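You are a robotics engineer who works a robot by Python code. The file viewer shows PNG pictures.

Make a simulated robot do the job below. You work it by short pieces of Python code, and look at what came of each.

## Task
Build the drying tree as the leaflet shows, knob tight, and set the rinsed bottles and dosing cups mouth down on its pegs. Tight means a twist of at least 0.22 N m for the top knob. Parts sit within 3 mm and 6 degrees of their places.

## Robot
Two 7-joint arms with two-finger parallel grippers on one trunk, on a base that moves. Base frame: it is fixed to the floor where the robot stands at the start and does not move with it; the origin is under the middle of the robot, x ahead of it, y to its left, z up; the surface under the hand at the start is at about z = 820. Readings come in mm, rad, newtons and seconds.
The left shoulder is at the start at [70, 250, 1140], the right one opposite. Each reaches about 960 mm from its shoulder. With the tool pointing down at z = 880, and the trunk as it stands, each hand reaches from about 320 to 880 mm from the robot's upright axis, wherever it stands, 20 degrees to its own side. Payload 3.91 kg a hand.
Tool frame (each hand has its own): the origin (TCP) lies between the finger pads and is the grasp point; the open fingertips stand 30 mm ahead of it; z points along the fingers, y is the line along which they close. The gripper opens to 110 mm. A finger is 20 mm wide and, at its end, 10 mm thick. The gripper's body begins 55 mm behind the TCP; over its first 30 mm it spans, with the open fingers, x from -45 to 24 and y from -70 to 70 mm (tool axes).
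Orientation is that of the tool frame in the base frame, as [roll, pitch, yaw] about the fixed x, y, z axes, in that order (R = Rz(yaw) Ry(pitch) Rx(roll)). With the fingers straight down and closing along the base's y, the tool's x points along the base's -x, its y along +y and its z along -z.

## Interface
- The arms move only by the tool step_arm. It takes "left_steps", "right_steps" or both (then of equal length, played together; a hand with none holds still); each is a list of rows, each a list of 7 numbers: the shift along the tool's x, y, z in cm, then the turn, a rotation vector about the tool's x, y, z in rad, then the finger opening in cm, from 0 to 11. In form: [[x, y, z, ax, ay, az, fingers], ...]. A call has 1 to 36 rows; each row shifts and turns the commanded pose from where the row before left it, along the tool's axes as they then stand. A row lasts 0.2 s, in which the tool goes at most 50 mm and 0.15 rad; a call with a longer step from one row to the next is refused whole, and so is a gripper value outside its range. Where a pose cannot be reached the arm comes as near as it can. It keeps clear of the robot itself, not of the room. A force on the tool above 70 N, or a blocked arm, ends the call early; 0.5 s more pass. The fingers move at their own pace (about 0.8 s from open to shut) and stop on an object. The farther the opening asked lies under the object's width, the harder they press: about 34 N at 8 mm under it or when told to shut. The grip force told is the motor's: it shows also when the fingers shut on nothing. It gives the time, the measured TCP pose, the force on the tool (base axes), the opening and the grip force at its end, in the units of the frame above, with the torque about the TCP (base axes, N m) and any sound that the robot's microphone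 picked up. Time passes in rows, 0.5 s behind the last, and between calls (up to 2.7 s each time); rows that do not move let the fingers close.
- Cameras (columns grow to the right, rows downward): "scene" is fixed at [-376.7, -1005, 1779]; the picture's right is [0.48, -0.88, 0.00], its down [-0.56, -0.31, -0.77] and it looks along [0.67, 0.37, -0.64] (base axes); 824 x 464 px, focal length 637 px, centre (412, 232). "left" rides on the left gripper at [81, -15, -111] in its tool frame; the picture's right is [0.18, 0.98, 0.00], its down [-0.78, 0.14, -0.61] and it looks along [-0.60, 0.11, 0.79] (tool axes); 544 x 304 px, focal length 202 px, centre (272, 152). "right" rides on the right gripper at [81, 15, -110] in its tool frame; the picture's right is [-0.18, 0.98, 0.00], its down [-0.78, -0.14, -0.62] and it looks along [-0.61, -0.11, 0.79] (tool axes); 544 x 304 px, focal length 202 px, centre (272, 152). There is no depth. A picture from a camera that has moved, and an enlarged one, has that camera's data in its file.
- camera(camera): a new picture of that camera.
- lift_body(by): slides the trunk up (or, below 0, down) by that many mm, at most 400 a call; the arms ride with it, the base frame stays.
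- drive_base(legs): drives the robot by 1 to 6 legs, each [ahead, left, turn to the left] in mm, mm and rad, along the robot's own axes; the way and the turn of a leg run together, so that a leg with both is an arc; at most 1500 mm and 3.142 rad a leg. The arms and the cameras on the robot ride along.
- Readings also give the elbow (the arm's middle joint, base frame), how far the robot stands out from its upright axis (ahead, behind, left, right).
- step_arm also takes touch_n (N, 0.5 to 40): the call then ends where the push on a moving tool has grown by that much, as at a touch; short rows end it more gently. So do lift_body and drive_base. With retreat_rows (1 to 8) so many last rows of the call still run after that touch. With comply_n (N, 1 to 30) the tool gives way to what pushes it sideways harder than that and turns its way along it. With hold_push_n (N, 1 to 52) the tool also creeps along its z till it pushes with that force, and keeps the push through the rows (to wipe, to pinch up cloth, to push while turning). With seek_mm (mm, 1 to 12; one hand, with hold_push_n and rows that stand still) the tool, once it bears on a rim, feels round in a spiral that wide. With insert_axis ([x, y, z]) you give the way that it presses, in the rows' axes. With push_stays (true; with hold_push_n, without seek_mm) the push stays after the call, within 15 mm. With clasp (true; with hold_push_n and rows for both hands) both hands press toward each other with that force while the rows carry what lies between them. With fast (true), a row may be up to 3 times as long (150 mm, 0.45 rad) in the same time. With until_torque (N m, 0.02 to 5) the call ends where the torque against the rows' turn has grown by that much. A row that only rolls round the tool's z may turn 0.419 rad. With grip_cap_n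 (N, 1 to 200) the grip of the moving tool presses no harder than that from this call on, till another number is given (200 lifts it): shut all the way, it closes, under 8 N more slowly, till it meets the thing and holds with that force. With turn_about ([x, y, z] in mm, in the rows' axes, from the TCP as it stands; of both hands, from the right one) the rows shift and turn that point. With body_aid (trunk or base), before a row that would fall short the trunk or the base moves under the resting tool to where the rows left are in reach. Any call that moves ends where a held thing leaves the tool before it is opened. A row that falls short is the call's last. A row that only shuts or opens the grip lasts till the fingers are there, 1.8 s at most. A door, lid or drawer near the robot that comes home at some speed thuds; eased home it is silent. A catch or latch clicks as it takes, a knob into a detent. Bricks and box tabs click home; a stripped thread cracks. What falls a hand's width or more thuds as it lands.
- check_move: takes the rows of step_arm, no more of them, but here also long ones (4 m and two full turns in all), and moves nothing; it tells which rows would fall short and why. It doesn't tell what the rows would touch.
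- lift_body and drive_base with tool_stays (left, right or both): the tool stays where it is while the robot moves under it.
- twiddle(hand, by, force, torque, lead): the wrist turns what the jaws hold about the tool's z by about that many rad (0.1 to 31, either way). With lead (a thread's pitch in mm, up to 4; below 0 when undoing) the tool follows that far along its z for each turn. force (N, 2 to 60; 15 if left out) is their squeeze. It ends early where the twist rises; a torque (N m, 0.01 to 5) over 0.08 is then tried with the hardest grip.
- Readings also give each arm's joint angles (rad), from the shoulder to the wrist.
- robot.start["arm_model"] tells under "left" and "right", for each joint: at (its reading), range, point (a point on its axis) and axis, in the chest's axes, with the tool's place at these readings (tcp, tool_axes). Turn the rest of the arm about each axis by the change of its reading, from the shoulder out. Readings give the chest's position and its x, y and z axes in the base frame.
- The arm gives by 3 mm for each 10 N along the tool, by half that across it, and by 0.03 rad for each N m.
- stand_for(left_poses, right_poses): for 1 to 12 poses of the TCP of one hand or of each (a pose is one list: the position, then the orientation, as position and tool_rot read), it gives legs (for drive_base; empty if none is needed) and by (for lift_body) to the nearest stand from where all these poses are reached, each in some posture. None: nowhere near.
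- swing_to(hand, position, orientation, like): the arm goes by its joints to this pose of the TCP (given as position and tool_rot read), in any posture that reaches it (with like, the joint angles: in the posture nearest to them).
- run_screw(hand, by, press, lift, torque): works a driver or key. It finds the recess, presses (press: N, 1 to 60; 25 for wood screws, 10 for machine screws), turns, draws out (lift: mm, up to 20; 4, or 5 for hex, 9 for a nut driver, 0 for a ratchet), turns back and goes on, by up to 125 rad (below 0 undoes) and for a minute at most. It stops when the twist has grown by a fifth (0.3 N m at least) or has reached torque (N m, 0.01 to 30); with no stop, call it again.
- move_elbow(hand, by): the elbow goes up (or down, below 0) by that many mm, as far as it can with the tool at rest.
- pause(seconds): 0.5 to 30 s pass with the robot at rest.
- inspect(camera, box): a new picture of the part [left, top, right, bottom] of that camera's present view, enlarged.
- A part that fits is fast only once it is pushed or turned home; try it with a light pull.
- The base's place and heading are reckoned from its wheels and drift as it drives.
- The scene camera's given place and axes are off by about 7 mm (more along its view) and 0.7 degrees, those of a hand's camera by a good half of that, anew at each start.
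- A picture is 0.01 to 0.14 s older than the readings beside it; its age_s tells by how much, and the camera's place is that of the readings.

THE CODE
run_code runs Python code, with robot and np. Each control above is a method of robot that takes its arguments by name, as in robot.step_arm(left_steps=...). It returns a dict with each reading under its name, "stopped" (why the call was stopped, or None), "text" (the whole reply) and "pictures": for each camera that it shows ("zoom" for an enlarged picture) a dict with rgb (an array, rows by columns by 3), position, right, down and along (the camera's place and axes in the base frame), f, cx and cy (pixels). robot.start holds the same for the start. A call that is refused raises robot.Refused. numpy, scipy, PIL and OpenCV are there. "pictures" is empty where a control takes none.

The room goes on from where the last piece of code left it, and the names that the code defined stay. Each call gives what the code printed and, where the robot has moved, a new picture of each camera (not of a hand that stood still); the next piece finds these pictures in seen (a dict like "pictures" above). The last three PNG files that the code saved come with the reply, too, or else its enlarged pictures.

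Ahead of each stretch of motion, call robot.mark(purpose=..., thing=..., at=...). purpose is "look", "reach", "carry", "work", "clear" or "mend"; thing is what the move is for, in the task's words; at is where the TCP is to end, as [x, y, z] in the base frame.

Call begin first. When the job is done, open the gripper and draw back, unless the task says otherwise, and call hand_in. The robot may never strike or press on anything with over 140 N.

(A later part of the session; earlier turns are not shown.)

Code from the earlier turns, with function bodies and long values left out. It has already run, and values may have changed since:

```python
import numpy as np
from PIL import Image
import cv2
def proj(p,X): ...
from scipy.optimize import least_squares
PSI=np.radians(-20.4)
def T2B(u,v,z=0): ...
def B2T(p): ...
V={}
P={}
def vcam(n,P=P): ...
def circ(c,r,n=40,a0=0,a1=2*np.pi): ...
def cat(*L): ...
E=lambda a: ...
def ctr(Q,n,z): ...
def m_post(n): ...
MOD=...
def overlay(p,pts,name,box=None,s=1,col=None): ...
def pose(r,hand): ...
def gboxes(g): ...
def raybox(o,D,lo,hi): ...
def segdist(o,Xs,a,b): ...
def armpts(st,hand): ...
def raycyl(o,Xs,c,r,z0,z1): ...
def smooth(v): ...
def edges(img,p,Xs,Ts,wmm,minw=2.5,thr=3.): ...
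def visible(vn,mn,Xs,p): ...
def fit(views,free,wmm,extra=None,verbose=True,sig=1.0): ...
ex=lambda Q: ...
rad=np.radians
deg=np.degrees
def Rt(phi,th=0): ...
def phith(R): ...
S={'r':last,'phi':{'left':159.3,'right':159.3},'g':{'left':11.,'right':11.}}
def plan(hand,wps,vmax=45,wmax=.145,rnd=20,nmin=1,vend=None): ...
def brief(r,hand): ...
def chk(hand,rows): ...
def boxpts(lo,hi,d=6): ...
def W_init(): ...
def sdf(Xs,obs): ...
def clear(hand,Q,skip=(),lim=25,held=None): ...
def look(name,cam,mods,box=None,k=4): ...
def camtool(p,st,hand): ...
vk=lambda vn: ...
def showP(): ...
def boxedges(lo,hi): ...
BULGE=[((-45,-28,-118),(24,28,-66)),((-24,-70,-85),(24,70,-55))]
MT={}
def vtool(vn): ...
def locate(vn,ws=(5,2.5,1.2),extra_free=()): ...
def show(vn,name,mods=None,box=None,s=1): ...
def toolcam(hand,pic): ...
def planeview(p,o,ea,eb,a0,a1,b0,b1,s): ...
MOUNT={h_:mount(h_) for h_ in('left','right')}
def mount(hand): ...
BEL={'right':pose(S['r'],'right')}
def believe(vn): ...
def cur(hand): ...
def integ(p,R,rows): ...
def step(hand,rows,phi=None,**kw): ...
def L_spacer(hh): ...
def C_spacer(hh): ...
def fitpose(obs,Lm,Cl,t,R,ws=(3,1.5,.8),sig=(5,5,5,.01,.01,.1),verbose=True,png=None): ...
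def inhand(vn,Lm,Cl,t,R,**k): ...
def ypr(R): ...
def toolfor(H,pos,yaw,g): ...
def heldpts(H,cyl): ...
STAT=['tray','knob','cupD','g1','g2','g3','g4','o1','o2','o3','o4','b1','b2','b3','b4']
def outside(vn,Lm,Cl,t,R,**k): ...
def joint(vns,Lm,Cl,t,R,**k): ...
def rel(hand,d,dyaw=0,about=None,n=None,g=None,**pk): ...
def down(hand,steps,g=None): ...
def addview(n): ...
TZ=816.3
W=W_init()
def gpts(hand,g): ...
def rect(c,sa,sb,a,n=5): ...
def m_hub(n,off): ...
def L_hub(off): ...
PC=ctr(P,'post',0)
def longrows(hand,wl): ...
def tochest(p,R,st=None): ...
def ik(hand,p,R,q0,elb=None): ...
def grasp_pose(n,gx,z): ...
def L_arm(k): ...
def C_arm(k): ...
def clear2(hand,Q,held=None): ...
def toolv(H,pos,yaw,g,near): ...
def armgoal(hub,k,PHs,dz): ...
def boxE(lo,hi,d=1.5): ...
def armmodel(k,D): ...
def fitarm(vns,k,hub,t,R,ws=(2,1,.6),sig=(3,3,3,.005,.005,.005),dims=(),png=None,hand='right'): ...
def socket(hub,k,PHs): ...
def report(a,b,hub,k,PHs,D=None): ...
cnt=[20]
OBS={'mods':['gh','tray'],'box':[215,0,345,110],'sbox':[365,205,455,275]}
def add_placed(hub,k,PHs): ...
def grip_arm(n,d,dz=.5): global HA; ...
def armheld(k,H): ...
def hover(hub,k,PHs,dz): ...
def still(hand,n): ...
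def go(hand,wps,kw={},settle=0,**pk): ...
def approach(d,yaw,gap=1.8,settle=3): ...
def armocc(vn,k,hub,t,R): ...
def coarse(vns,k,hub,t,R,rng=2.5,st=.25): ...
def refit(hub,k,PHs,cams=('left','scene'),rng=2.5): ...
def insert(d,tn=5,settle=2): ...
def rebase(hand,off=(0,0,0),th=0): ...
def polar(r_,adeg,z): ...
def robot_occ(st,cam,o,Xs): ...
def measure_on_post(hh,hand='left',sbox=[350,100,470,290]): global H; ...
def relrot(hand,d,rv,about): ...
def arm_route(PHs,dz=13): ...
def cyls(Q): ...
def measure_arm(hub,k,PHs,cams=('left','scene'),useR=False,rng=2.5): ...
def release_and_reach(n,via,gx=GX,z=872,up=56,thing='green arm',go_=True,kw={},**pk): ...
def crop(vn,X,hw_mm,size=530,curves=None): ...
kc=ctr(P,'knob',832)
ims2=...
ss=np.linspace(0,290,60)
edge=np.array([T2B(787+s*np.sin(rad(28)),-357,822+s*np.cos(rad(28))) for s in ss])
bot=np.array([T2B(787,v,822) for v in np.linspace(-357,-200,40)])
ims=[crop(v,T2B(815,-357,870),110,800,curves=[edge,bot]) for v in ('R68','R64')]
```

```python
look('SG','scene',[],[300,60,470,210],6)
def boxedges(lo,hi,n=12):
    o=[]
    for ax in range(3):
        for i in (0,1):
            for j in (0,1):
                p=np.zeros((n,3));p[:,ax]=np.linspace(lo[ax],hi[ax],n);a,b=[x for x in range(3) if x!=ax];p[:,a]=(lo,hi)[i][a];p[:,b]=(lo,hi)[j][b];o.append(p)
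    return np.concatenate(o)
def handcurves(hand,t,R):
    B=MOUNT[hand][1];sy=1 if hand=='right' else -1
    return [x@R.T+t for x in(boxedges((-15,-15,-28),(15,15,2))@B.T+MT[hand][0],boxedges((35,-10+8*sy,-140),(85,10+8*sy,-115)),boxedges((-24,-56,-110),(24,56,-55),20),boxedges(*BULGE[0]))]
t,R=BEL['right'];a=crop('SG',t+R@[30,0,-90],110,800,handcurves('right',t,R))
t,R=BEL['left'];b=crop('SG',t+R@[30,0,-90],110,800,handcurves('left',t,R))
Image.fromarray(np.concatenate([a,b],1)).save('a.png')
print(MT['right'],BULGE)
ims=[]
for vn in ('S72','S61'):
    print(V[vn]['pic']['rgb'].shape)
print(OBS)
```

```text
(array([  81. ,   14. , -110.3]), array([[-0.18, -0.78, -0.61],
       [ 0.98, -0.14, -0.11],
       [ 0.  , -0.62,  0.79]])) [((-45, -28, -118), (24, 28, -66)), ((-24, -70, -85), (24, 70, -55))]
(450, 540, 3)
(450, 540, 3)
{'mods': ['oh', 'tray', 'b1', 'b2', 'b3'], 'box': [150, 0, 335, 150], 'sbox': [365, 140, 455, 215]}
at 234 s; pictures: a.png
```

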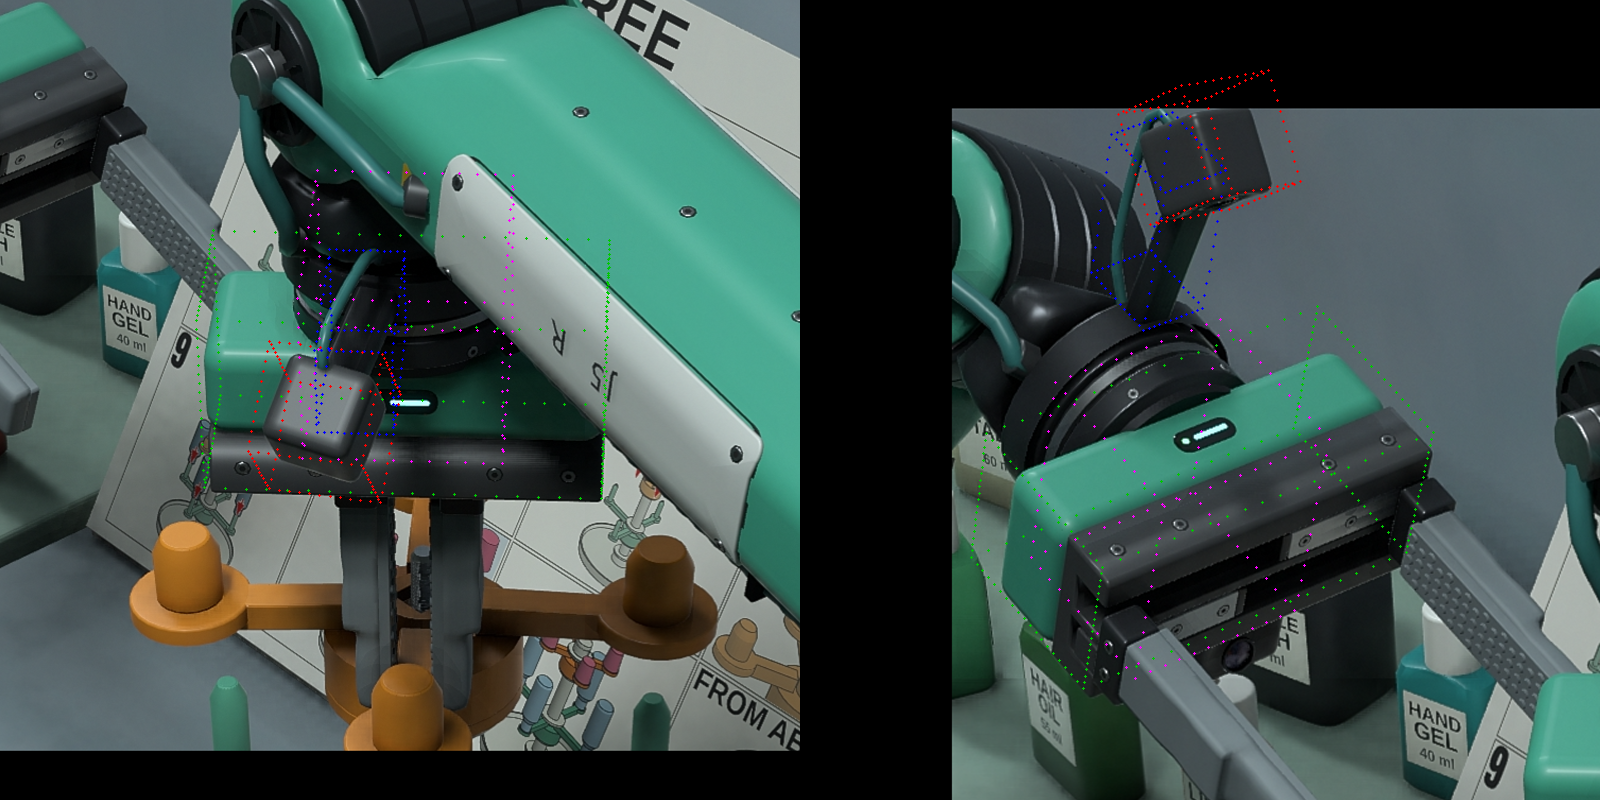

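```python
P['knob.z']=844.0;P['r.knob']=16.2
MOD['knobc']=lambda P:circ(ctr(P,'knob',P['knob.z']),P['r.knob'],60)
old={v:list(V[v]['mods']) for v in('R68','R69','K1','scene1')}
# fit of the cap rim by direct edge search
def capfit(r0,z0):
    x=np.array([P['knob.x'],P['knob.y'],z0,r0])
    for w in(1.2,.7):
        data=[]
        for vn in old:
            p=vcam(vn);Xs,Ts=circ(x[:3],x[3],60);e,n,ok=edges(smooth(V[vn]),p,Xs,Ts,w);data.append((p,ok,e[ok],n[ok]))
        def res(x):
            r=np.concatenate([((proj(p,circ(x[:3],x[3],60)[0][ok])-e)*n).sum(1) for p,ok,e,n in data]);return np.sign(r)*np.sqrt(np.log1p(r*r))
        f=least_squares(res,x);x=f.x
    print(x,[d[1].sum() for d in data],np.median(np.abs(f.fun)));return x
x=capfit(16.2,844);MOD.pop('knobc')
cs=[circ(x[:3],x[3],60)[0]]
Image.fromarray(np.concatenate([crop(v,kc+[0,0,8],32,curves=cs) for v in ('R68','K1','scene1')],1)).save('a.png')
p0,R0,ph,th=cur('right');gk=ctr(P,'knob',859);eu,ev=E(PSI),E(PSI+np.pi/2)
hk=gk+[0,0,62]-8*eu-9*ev
wps=[(p0+[0,0,56],ph,0,3.4),(polar(75,285,1135),150,0,4.6),(gk+[0,0,190]-22*eu-18*ev,68,0,4.6),(hk,66,0,4.6)]
gs=S['g']['right'];S['g']['right']=3.0;rows=plan('right',wps,rnd=12,vmax=42,wmax=.21);S['g']['right']=gs
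print(len(rows),chk('right',rows));clear('right',plan.Q,lim=30);clear2('right',plan.Q)
clear('right',[[*hk,66,0,4.6],[*(gk+[0,0,20]-2*ev),66,0,4.6],[*gk,66,0,4.6]],skip=('knob',),lim=30)
```

```text
[ 629.55 -648.56  843.79   16.34] [np.int64(59), np.int64(59), np.int64(60), np.int64(58)] 0.2624724090166482
18 every row is in reach
clearance {('fing', 'post'): (24.4, 0.0), ('fing', 'ohub'): (6.0, 0.0), ('fing', 'Po115'): (22.8, 0.0), ('fing', 'Po-65'): (15.9, 8.5), ('fing', 'Po205'): (6.3, 0.0), ('body', 'Po-65'): (28.0, 15.3), ('body', 'leaflet'): (18.5, 17.7), ('fing', 'leaflet'): (28.4, 17.7)}
to other hand 119.3
clearance {('fing', 'b1'): (29.5, 1.0), ('fing', 'leaflet'): (19.0, 1.7), ('body', 'leaflet'): (8.0, 1.7), ('wrist', 'leaflet'): (15.4, 1.7), ('cam', 'leaflet'): (9.3, 1.7), ('fing', 'tray'): (23.8, 1.7), ('body', 'b1'): (18.2, 1.7), ('fing', 'table'): (18.7, 1.7)}
at 234 s; pictures: scene, a.png
```

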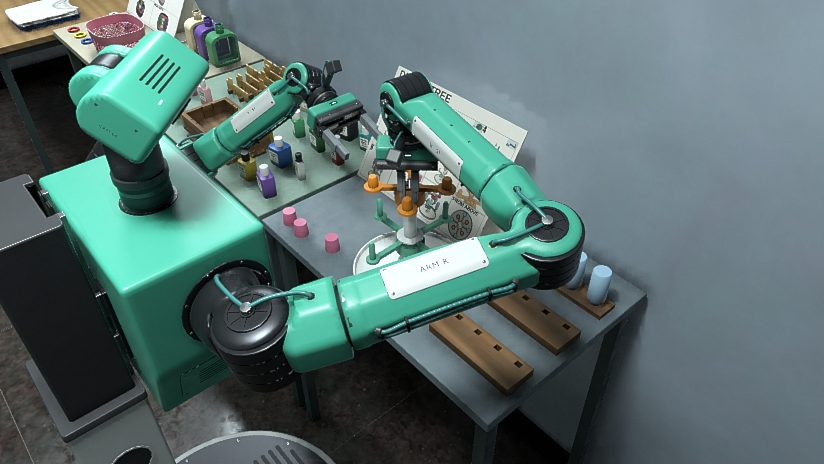

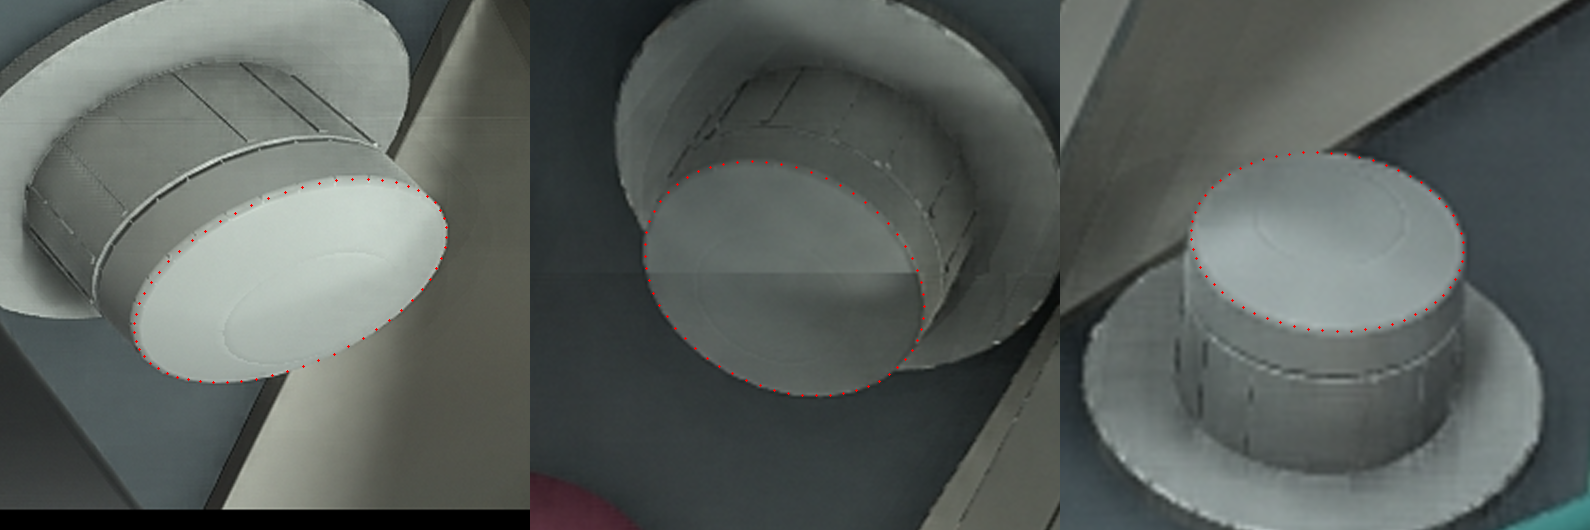

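```python
P['knob.z']=843.8;P['r.knob']=16.34
MOD['knob']=lambda P:cat(circ(ctr(P,'knob',P['knob.zf']),P['r.fl'],50),circ(ctr(P,'knob',P['knob.z']),P['r.knob'],50))
hk=gk+[0,0,48]-6*eu-8*ev
wps=[(p0+[0,0,56],ph,0,3.4),(polar(75,285,1138),150,0,4.8),(gk+[0,0,190]-18*eu-18*ev,68,0,4.8),(hk,66,0,4.8)]
robot.mark(purpose='clear',thing='orange arm',at=list(p0+[0,0,56]));step('right',[[0,0,0,0,0,0,3.0]])
robot.mark(purpose='reach',thing='knob',at=list(gk));go('right',wps,kw=dict(fast=True),rnd=12,vmax=42,wmax=.21,settle=1)
cnt[0]+=1;vn='R%d'%cnt[0];look(vn,'right',STAT,[60,0,500,200]);locate(vn);believe(vn);t,R=BEL['right'];print(R.T@(gk-t));show(vn,'a.png')
```

```text
right t 234.8 pos [ 467.2 -531.6 1075.2] phi/th -155.2 0.1 F [-0.1, -0.2, -0.1] T [-0.03, 0.0, 0.07] gap 29.9 0.1 stopped: None
    right joints allow a turn about the tool's z of: [6.109, -0.524]
    believed [ 467.1 -531.  1075.7] minus reading [-0.1  0.6  0.5]
right t 238.9 pos [ 621.7 -656.8  905.6] phi/th 66.1 -0.3 F [0.5, 0.1, 0.0] T [-0.01, -0.02, -0.02] gap 47.9 0.0 stopped: None
    right joints allow a turn about the tool's z of: [3.84, -2.269]
    believed [ 621.12 -653.99  907.  ] minus reading [-0.58  2.81  1.4 ]
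R78 62 med|r| 0.23; 
R78 [-1.03 -1.07 -1.07  0.06  0.07 -0.15]
tool seen at [ 623.51 -654.73  907.03] [66.08 -0.15] minus reading [1.81 2.07 1.43]
[ 8.19  2.85 48.02]
at 239 s; pictures: scene, right, a.png
```

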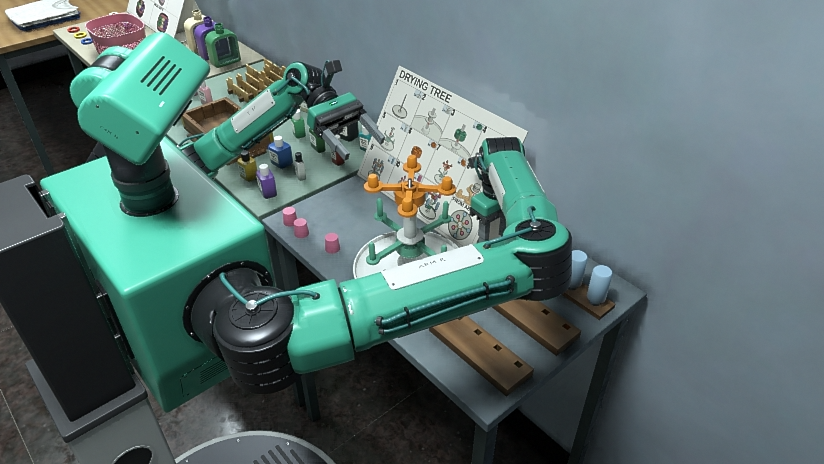

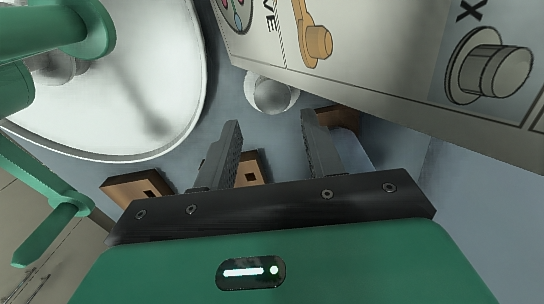

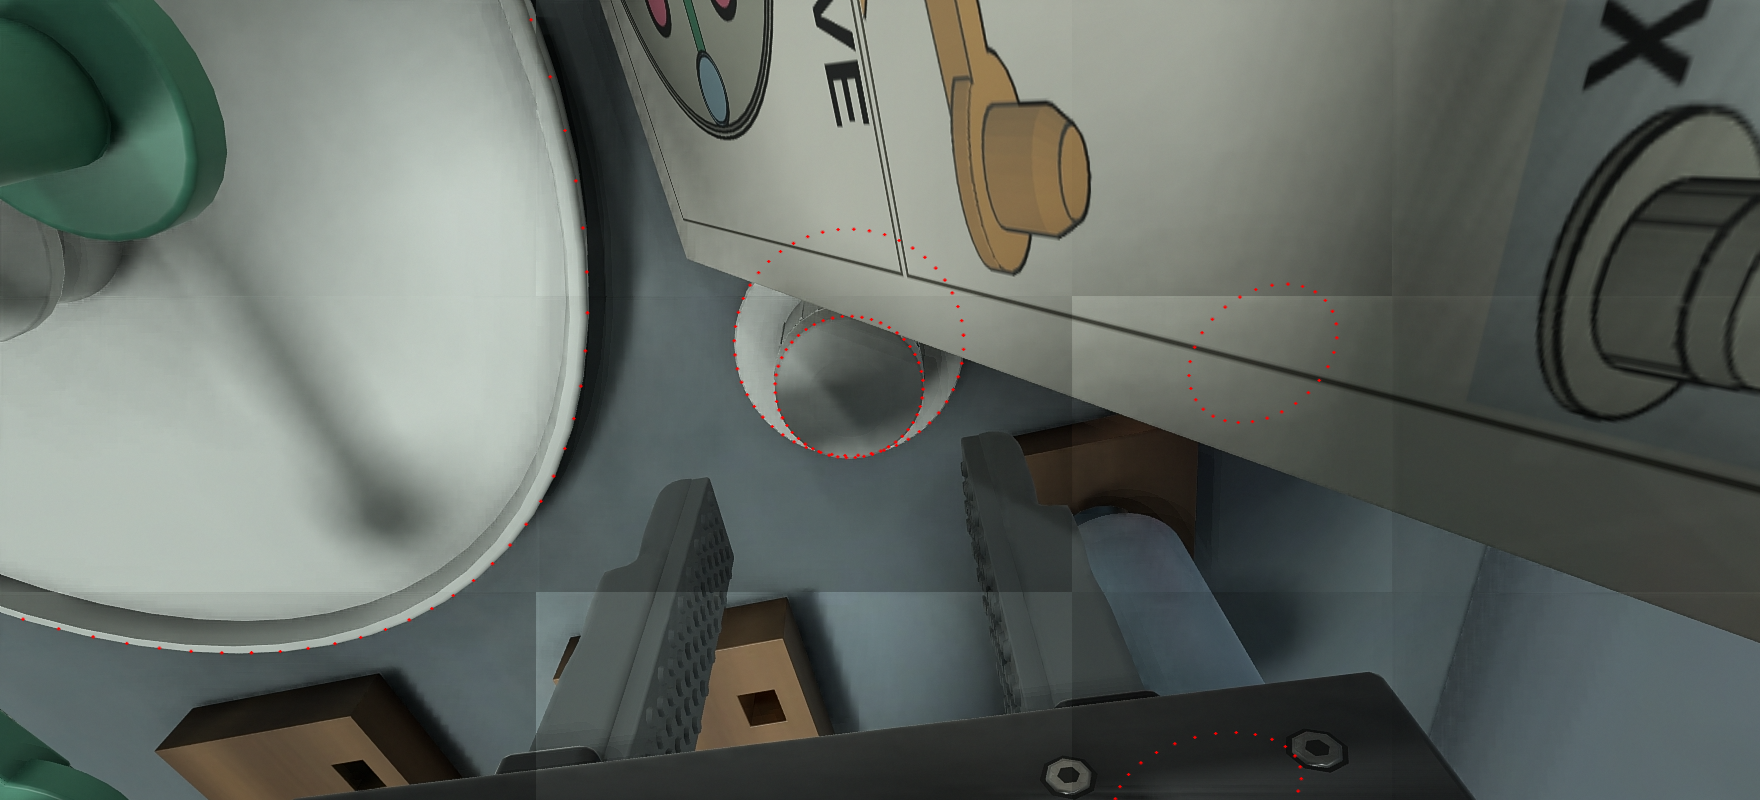

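```python
t,R=BEL['right'];ph=cur('right')[2]
rows=plan('right',[(gk+[0,0,16]-1.5*ev-1*eu,66,0,4.6),(gk-.3*ev,66,0,4.4)],vmax=9,rnd=4);print(len(rows));clear('right',plan.Q,skip=('knob',),lim=20)
r=step('right',rows+[[0,0,0,0,0,0,4.4]]*2,touch_n=3)
cnt[0]+=1;vn='R%d'%cnt[0];look(vn,'right',['tray','knob'],[60,0,420,200]);locate(vn,ws=(2.5,1.5,.8));believe(vn);t,R=BEL['right'];print(R.T@(gk-t));show(vn,'a.png')
```

```text
8
clearance {('body', 'leaflet'): (7.6, 7.8), ('cam', 'leaflet'): (6.7, 7.8), ('wrist', 'leaflet'): (12.8, 7.8), ('fing', 'leaflet'): (18.8, 7.8), ('body', 'b1'): (17.5, 7.8), ('fing', 'table'): (13.2, 7.8)}
right t 241.6 pos [ 627.8 -649.9  859.2] phi/th 65.9 0.2 F [-0.1, -0.1, 0.2] T [0.01, 0.01, 0.02] gap 44.4 0.0 stopped: None
    right joints allow a turn about the tool's z of: [3.84, -2.269]
    believed [ 629.42 -648.86  859.  ] minus reading [ 1.62  1.04 -0.2 ]
R79 13 med|r| 0.97; 
R79 [-0.51  1.18  0.85  0.01  0.06 -0.  ]
tool seen at [ 628.2  -652.33  859.69] [66.05  0.25] minus reading [ 0.4  -2.43  0.49]
[ 3.97 -0.31  0.7 ]
at 242 s; pictures: scene, right, a.png
```

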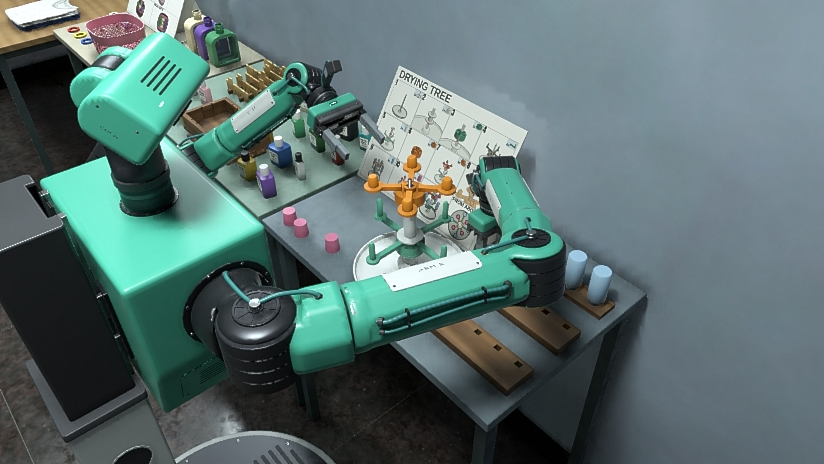

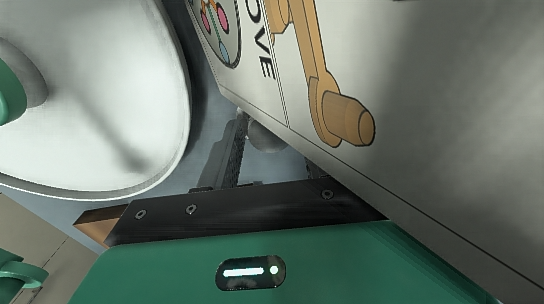

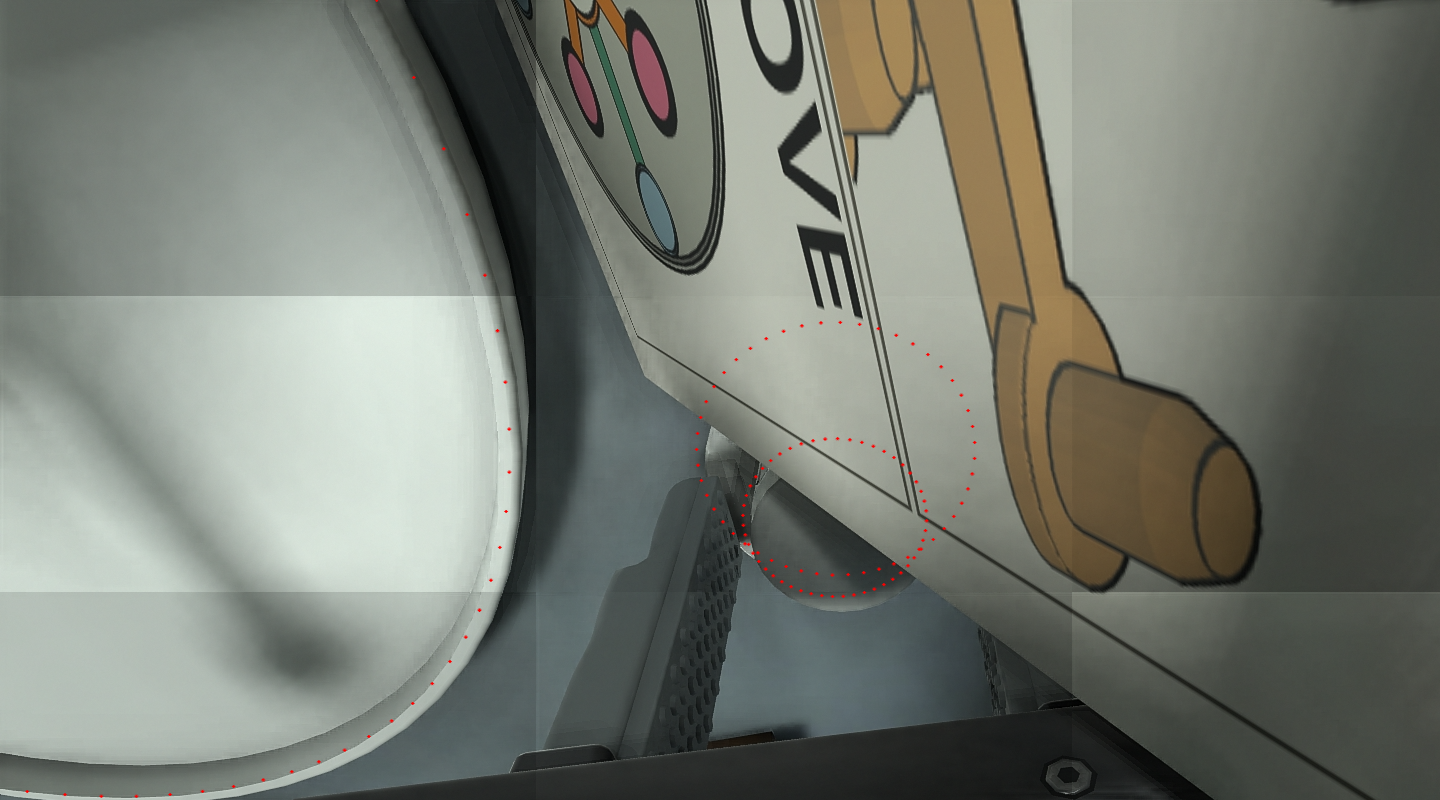

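```python
def seed(vn,t0):
    ks=vk(vn)
    for k in ks: P[k]=0
    def f(x):
        P.update(zip(ks[:3],x));return vtool(vn)[0]-t0
    x=least_squares(f,np.zeros(3),diff_step=None,x_scale=1).x;P.update(zip(ks[:3],x))
def leaf_occ(o,Xs):
    a=B2T(o);b=np.array([B2T(x) for x in Xs]);nrm=np.array([np.cos(rad(28)),0,-np.sin(rad(28))]);q=np.array([787,0,822])
    s=((q-a)@nrm)/((b-a)@nrm);h=a+s[:,None]*(b-a)
    return (s>0)&(s<1)&(h[:,1]>-362)&(h[:,1]<66)&(h[:,2]>818)&(h[:,2]<1082)
_vis0=visible
def visible(vn,mn,Xs,p): return _vis0(vn,mn,Xs,p)&~leaf_occ(p['position'],Xs)
seed(vn,np.array([629.42,-648.86,859.]));V[vn]['cyls']=[('none',np.zeros(3),1,0,1)]
locate(vn,ws=(1.5,1,.7));believe(vn);t,R=BEL['right'];print(R.T@(gk-t));show(vn,'a.png')
```

```text
R79 42 med|r| 0.25; 
R79 [-1.37 -2.03 -0.15 -0.12 -0.09  0.01]
tool seen at [ 628.84 -649.26  858.69] [65.95  0.14] minus reading [ 1.04  0.64 -0.51]
[ 0.9   0.35 -0.3 ]
at 242 s; pictures: a.png
```

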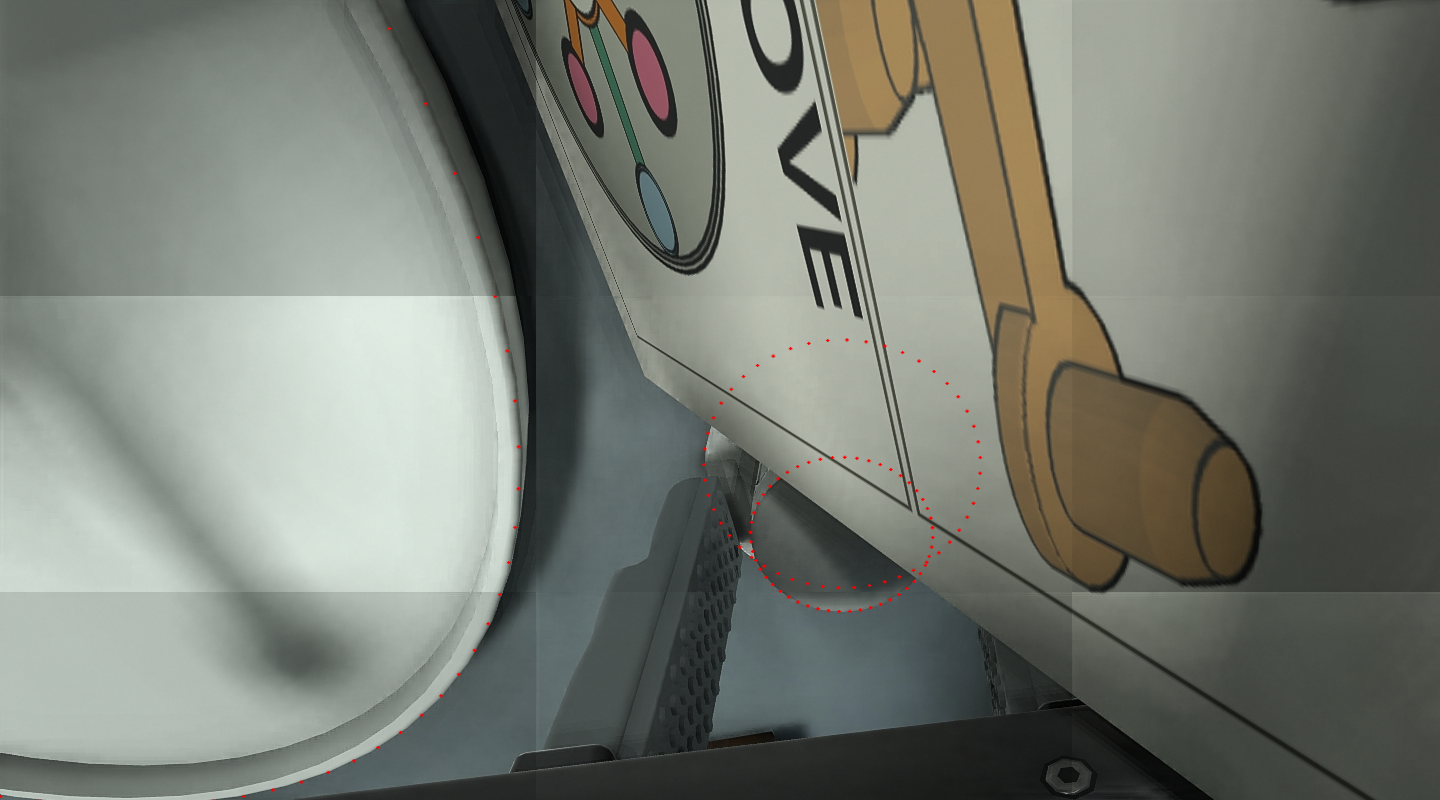

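```python
step('right',[[.06,.04,0,0,0,0,3.8],[0,0,0,0,0,0,0]])
cnt[0]+=1;vn='R%d'%cnt[0];look(vn,'right',['tray','knob'],[60,0,420,200]);seed(vn,BEL['right'][0]);V[vn]['cyls']=[('none',np.zeros(3),1,0,1)]
V[vn]['mods']=['tray'];locate(vn,ws=(1.5,1,.7));V[vn]['mods']=['tray','knob'];locate(vn,ws=(1,.7));believe(vn);t,R=BEL['right'];show(vn,'a.png')
HK=(R.T@(ctr(P,'knob',TZ)-t),R.T@np.eye(3));print('knob bottom in tool',HK[0])
LmK=cat(circ((0,0,4),27.87,70),circ((0,0,27.5),16.34,50));ClK=[((0,0,0),27.4,0,3.7),((0,0,0),16,3.7,27.0)]
heldK=np.concatenate([circ((0,0,z),r,40)[0] for z,r in[(0,28),(4,28),(0,14),(0,4),(16,16.4),(28,16.4)]])@HK[1].T+HK[0]
p0,R0,ph,th=cur('right');zs=P['post.zs'];hz=HK[0][2]
PH0=205;top=PC+[0,0,zs+hz]
wps=[(p0+[0,0,12]-3*ev,ph,0,0),(p0+[0,0,70]-10*ev-6*eu,ph,0,0),(p0+[0,0,190]-14*ev-22*eu,80,0,0),(polar(75,315,top[2]+42),160,0,0),(top+[0,0,32],PH0,0,0),(top+[0,0,12],PH0,0,0)]
rows=plan('right',wps,rnd=10,vmax=40,wmax=.2);print(len(rows),chk('right',rows));clear('right',plan.Q,skip=('knob',),held=heldK,lim=25);clear2('right',plan.Q,held=heldK)
```

```text
right t 242.4 pos [ 630.  -650.3  859.2] phi/th 65.9 0.1 F [0.8, 0.7, 0.2] T [0.02, -0.02, -0.02] gap 33.2 33.9 stopped: None
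    right joints allow a turn about the tool's z of: [3.84, -2.269]
    believed [ 629.45 -648.88  858.7 ] minus reading [-0.55  1.42 -0.5 ]
R80 20 med|r| 0.37; 
R80 [-0.24 -0.14 -0.93 -0.03 -0.04 -0.  ]
R80 35 med|r| 0.71; 
R80 [-0.42 -0.13  0.16 -0.07 -0.11  0.05]
tool seen at [ 630.53 -648.72  859.31] [65.86  0.19] minus reading [0.53 1.58 0.11]
knob bottom in tool [-0.43 -1.   43.  ]
18 every row is in reach
clearance {('fing', 'table'): (13.0, 0.0), ('fing', 'leaflet'): (16.9, 0.0), ('body', 'b1'): (17.7, 0.0), ('body', 'leaflet'): (7.3, 0.0), ('wrist', 'leaflet'): (11.8, 0.0), ('cam', 'leaflet'): (5.7, 0.0), ('held', 'table'): (-0.0, 0.0), ('held', 'leaflet'): (2.5, 0.0), ('held', 'Po-65'): (4.9, 10.2), ('fing', 'Po-65'): (24.6, 10.2), ('held', 'post'): (16.0, 17.7)}
to other hand 115.5
at 242 s; pictures: scene, right, a.png
```

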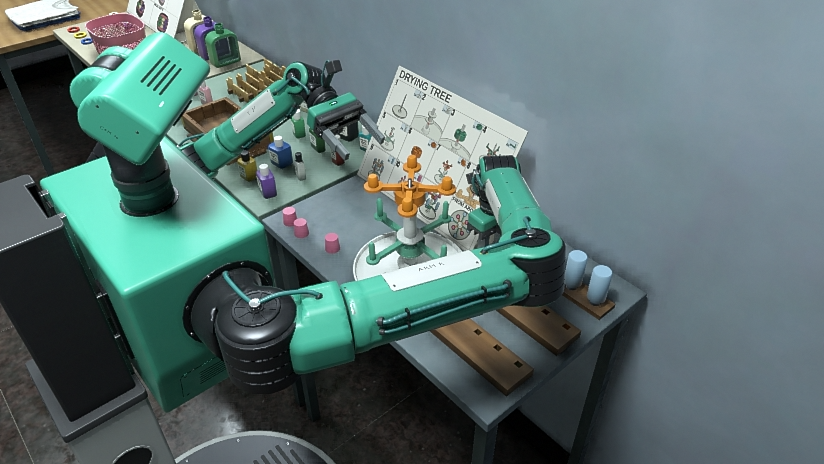

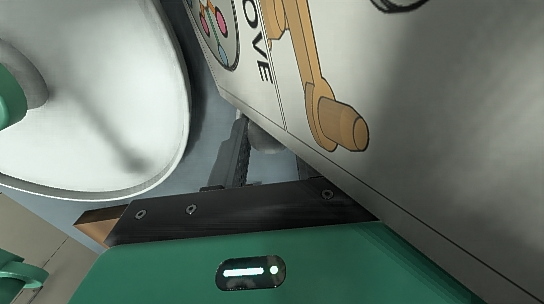

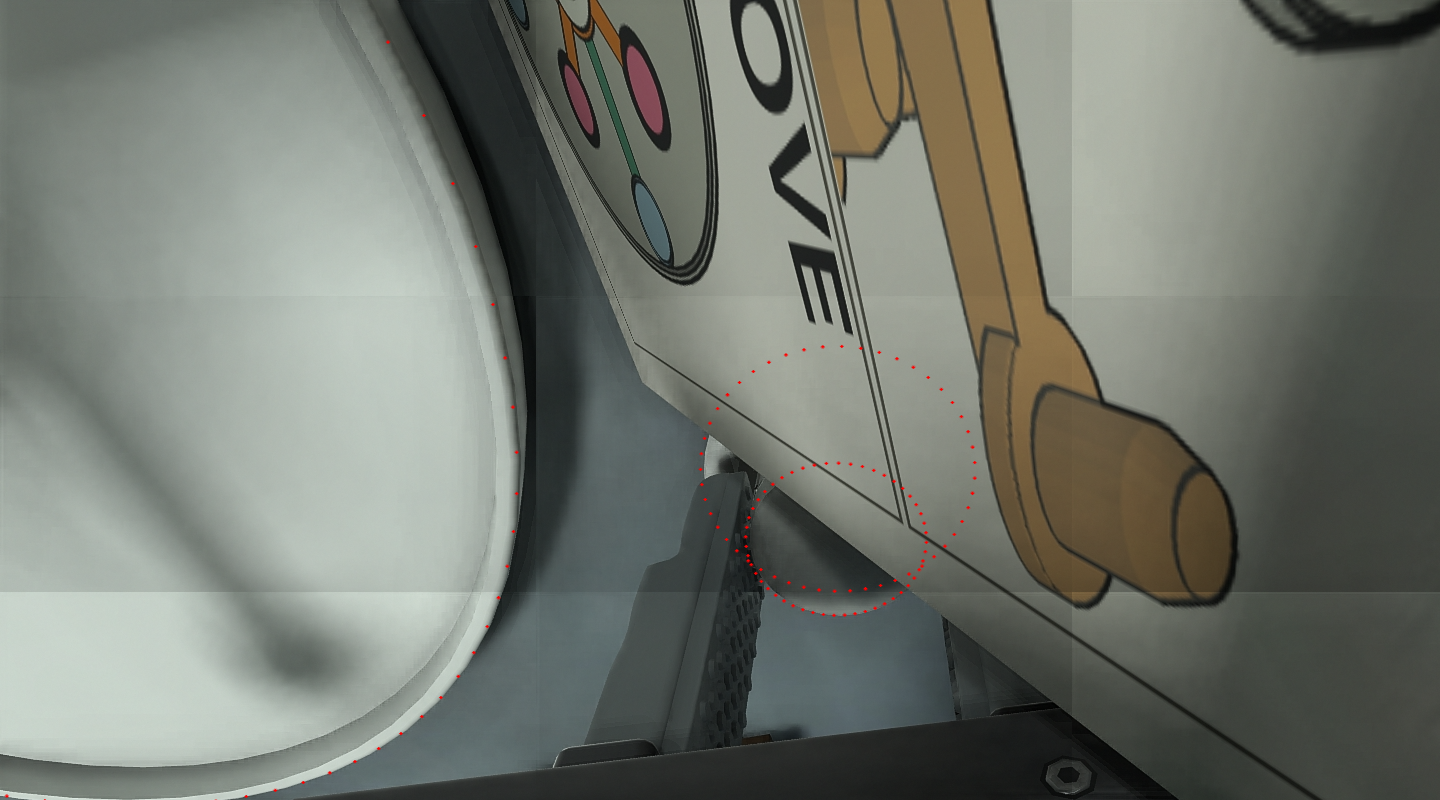

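```python
wps=[(p0+[0,0,12]-3*ev,ph,0,0),(p0+[0,0,70]-10*ev-6*eu,ph,0,0),(p0+[0,0,190]-14*ev-18*eu,80,0,0),(polar(120,315,top[2]+36),135,0,0),(top+[0,0,34],PH0,0,0),(top+[0,0,12],PH0,0,0)]
rows=plan('right',wps,rnd=10,vmax=36,wmax=.2);print(len(rows));clear('right',plan.Q,skip=('knob',),held=heldK,lim=25)
STAT.remove('knob');MOD.pop('knob');W.pop('knob')
for v in V.values(): v['mods']=[m for m in v['mods'] if m in MOD]
robot.mark(purpose='carry',thing='knob',at=list(top))
r=go('right',wps,kw=dict(fast=True),rnd=10,vmax=36,wmax=.2,settle=2)
def measure_knob(ws=(3,1.5,.8),inh=True,sig=(5,5,5,.01,.01,.001)):
    global HK
    cnt[0]+=1;n=cnt[0]
    if inh:
        look('R%d'%n,'right',[],[200,70,340,180],6);HK=inhand('R%d'%n,LmK,ClK,*HK,ws=(1.5,.8),sig=(2,2,1,.004,.004,.001));print('in hand',HK[0])
    look('L%d'%n,'left',OBS['mods'],OBS['box'],6);look('S%d'%n,'scene',['oh'],[365,130,455,215],6)
    t,R=BEL['right'];a,b=joint(['L%d'%n,'S%d'%n],LmK,ClK,R@HK[0]+t,R@HK[1],ws=ws,sig=sig)
    print('knob bottom',a,'off post',a[:2]-PC[:2],'over stud top %.2f, over boss %.2f'%(a[2]-P['post.zs'],a[2]-P['oh.z']),'tilt',deg(b[:2,2]))
    cs=[LmK[0]@b.T+a,np.r_[MOD['oh'](P)[0],circ(PC+[0,0,P['post.zs']],3,20)[0]]]
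    ims=[crop(v%n,a+[0,0,-2],40,800,cs) for v in('L%d','S%d')];Image.fromarray(np.concatenate(ims,1)).save('a.png')
    return a,b
def relocate_left():
    n=cnt[0]
    for w in(2,1): fit(['L%d'%n],vk('L%d'%n),w,verbose=w==1)
pr,Rr=pose(S['r'],'right');BEL['right']=(pr+[0,-.5,0],BEL['right'][1])
print([P[k] for k in vk('L77')])
```

```text
19
clearance {('fing', 'table'): (13.0, 0.0), ('fing', 'leaflet'): (16.9, 0.0), ('body', 'b1'): (17.7, 0.0), ('body', 'leaflet'): (7.3, 0.0), ('wrist', 'leaflet'): (11.8, 0.0), ('cam', 'leaflet'): (5.7, 0.0), ('held', 'table'): (-0.0, 0.0), ('held', 'leaflet'): (2.5, 0.0), ('held', 'post'): (15.4, 18.7)}
right t 247.3 pos [ 502.3 -517.1 1118.7] phi/th -155.0 -0.1 F [0.6, -0.1, -0.7] T [0.0, 0.0, 0.01] gap 33.2 34.4 stopped: None
    right joints allow a turn about the tool's z of: [6.109, -0.349]
    believed [ 504.18 -515.62 1120.08] minus reading [1.88 1.48 1.38]
[np.float64(-1.741840395379449), np.float64(1.238641202812914), np.float64(-1.182828097593625), np.float64(-0.0008226727720983549), np.float64(0.0012023930245533157), np.float64(-0.0005651379781839385)]
at 247 s; pictures: scene, right
```

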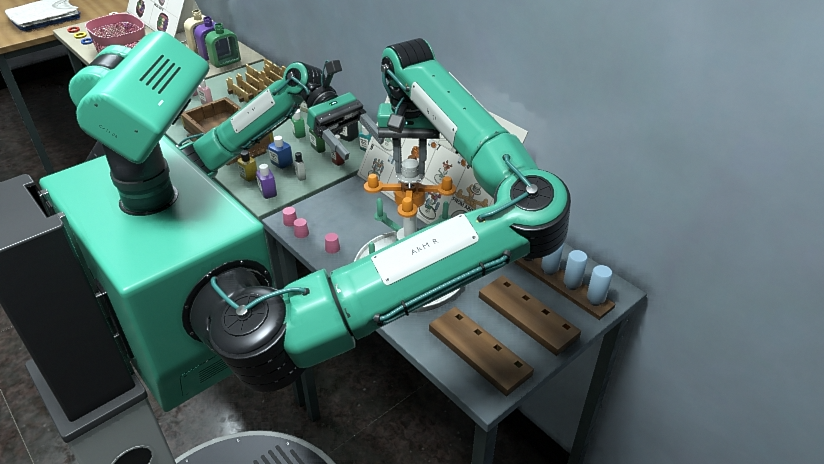

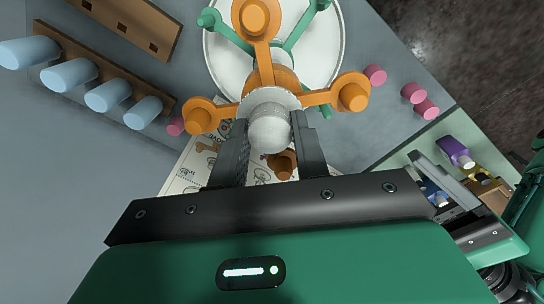

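```python
def measure_knob(ws=(3,1.5,.8),inh=True,sig=(5,5,5,.01,.01,.001)):
    global HK
    cnt[0]+=1;n=cnt[0]
    if inh:
        look('R%d'%n,'right',[],[200,70,340,180],6);HK=inhand('R%d'%n,LmK,ClK,*HK,ws=(1.5,.8),sig=(2,2,1,.004,.004,.001),png='b.png');print('in hand',HK[0])
    look('L%d'%n,'left',OBS['mods'],OBS['box'],6);look('S%d'%n,'scene',['oh'],[365,130,455,215],6)
    t,R=BEL['right'];a=R@HK[0]+t
    V['L%d'%n]['cyls']=cyls(P)+[('k',a*[1,1,0],30,a[2]-1,a[2]+5),('k',a*[1,1,0],19,a[2],a[2]+30)]
    for k,k0 in zip(vk('L%d'%n),vk('L77')): P[k]=P[k0]
    for w in(1.5,.8): fit(['L%d'%n],vk('L%d'%n),w,verbose=w<1)
    a,b=joint(['L%d'%n,'S%d'%n],LmK,ClK,a,R@HK[1],ws=ws,sig=sig)
    print('knob bottom',a,'off post',a[:2]-PC[:2],'over stud top %.2f, over boss %.2f'%(a[2]-P['post.zs'],a[2]-P['oh.z']),'tilt',deg(b[:2,2]))
    cs=[LmK[0]@b.T+a,np.r_[MOD['oh'](P)[0],circ(PC+[0,0,P['post.zs']],3,20)[0]]]
    ims=[crop(v%n,a+[0,0,-2],40,800,cs) for v in('L%d','S%d')];Image.fromarray(np.concatenate(ims,1)).save('a.png')
    return a,b
a,b=measure_knob()
```

```text
fitpose change [ 0.39 -0.62 -0.13 -0.35  0.28  0.  ] [(74, 0.41)]
in hand [-0.84 -0.39 43.13]
L81 173 med|r| 0.23; 
fitpose change [ 1.01  0.72  0.26  0.34  0.32 -0.  ] [(52, 0.32), (77, 0.55)]
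knob bottom [ 501.98 -517.49 1075.81] off post [-2.2  -1.87] over stud top 10.74, over boss 25.71 tilt [-0.65  0.34]
at 247 s; pictures: b.png, a.png
```

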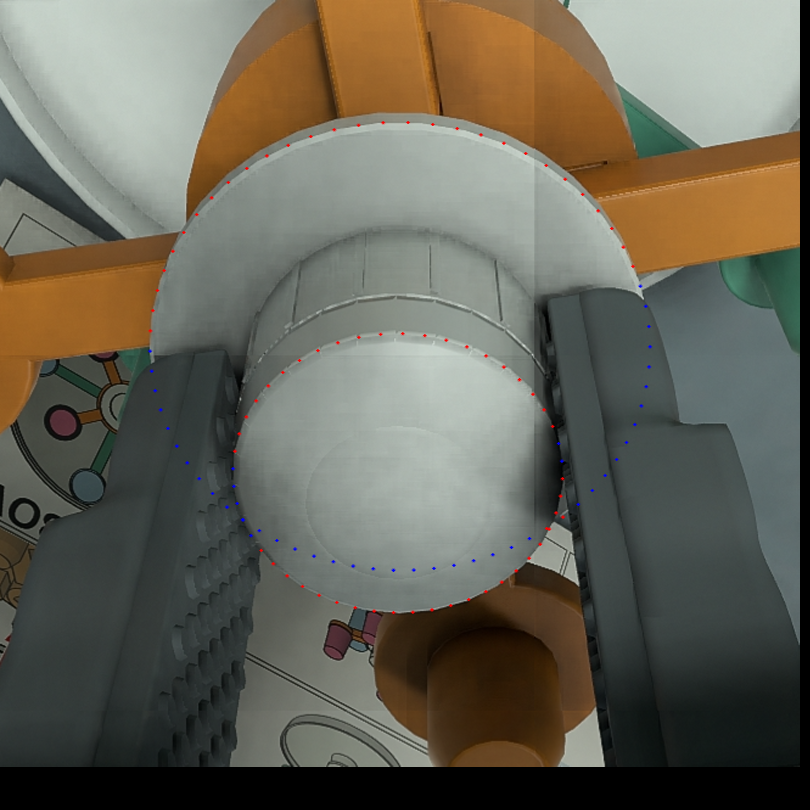

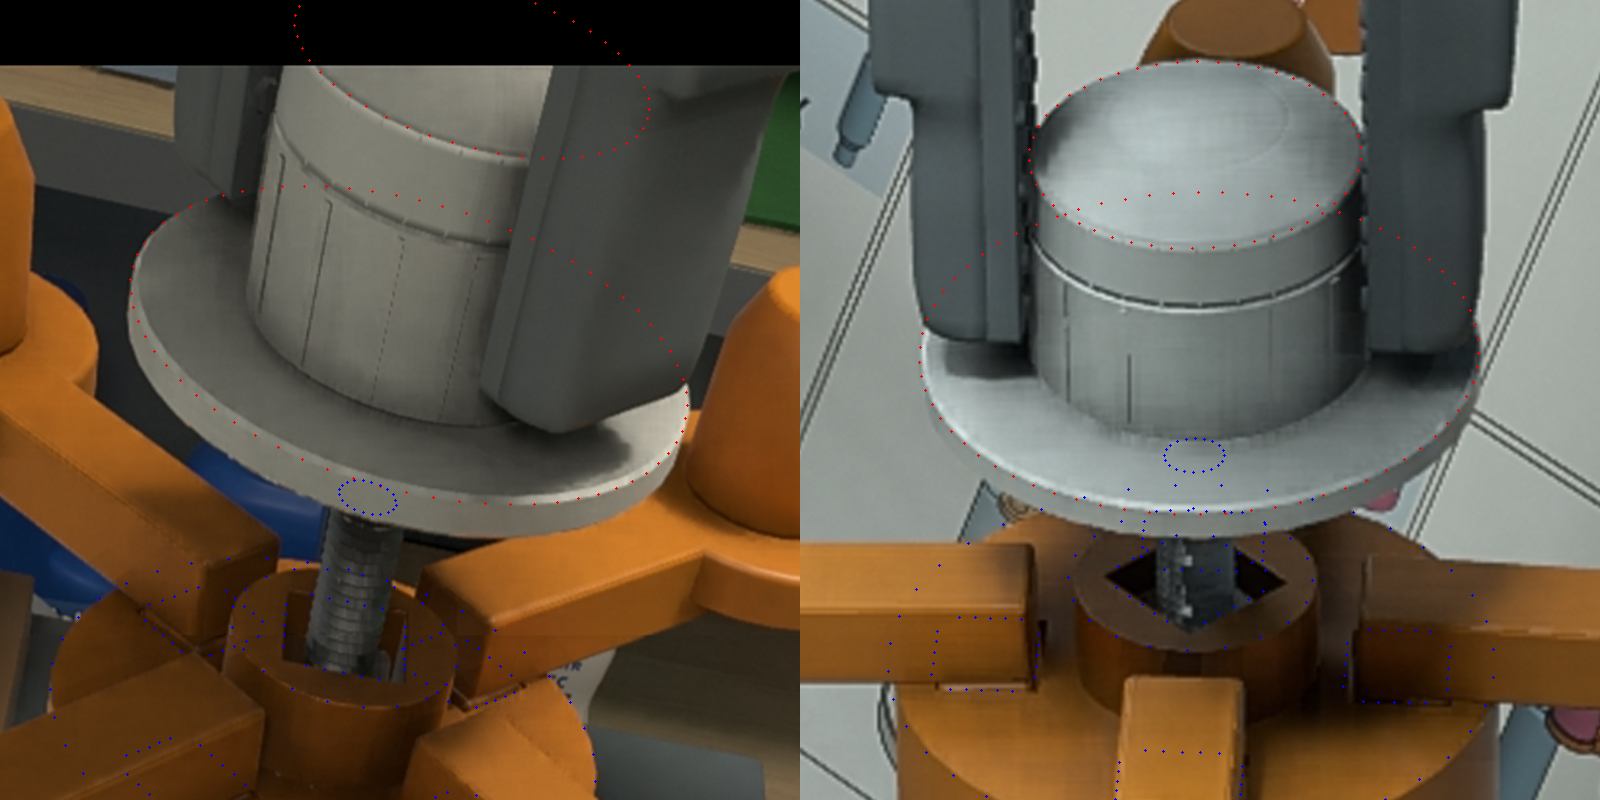

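```python
BEL['right']=(a-BEL['right'][1]@HK[0],BEL['right'][1]);dd=PC[:2]-a[:2]
r=step('right',rel('right',[dd[0],dd[1],-2],0,n=1)+down('right',[3.3,3.2])+still('right',3),touch_n=3)
a,b=measure_knob(inh=False,ws=(2,1,.6))
```

```text
right t 248.7 pos [ 504.4 -514.3 1111.4] phi/th -155.0 -0.1 F [-0.3, 0.2, -1.2] T [0.02, 0.01, -0.02] gap 33.2 33.8 stopped: None
    right joints allow a turn about the tool's z of: [6.109, -0.349]
    believed [ 503.26 -515.62 1110.44] minus reading [-1.14 -1.32 -0.96]
L82 154 med|r| 0.24; 
fitpose change [ 0.06  0.6  -0.04  0.1  -0.    0.  ] [(67, 0.82), (78, 0.43)]
knob bottom [ 503.74 -516.03 1067.27] off post [-0.44 -0.42] over stud top 2.20, over boss 17.17 tilt [-0.57 -0.06]
at 249 s; pictures: scene, right, a.png
```

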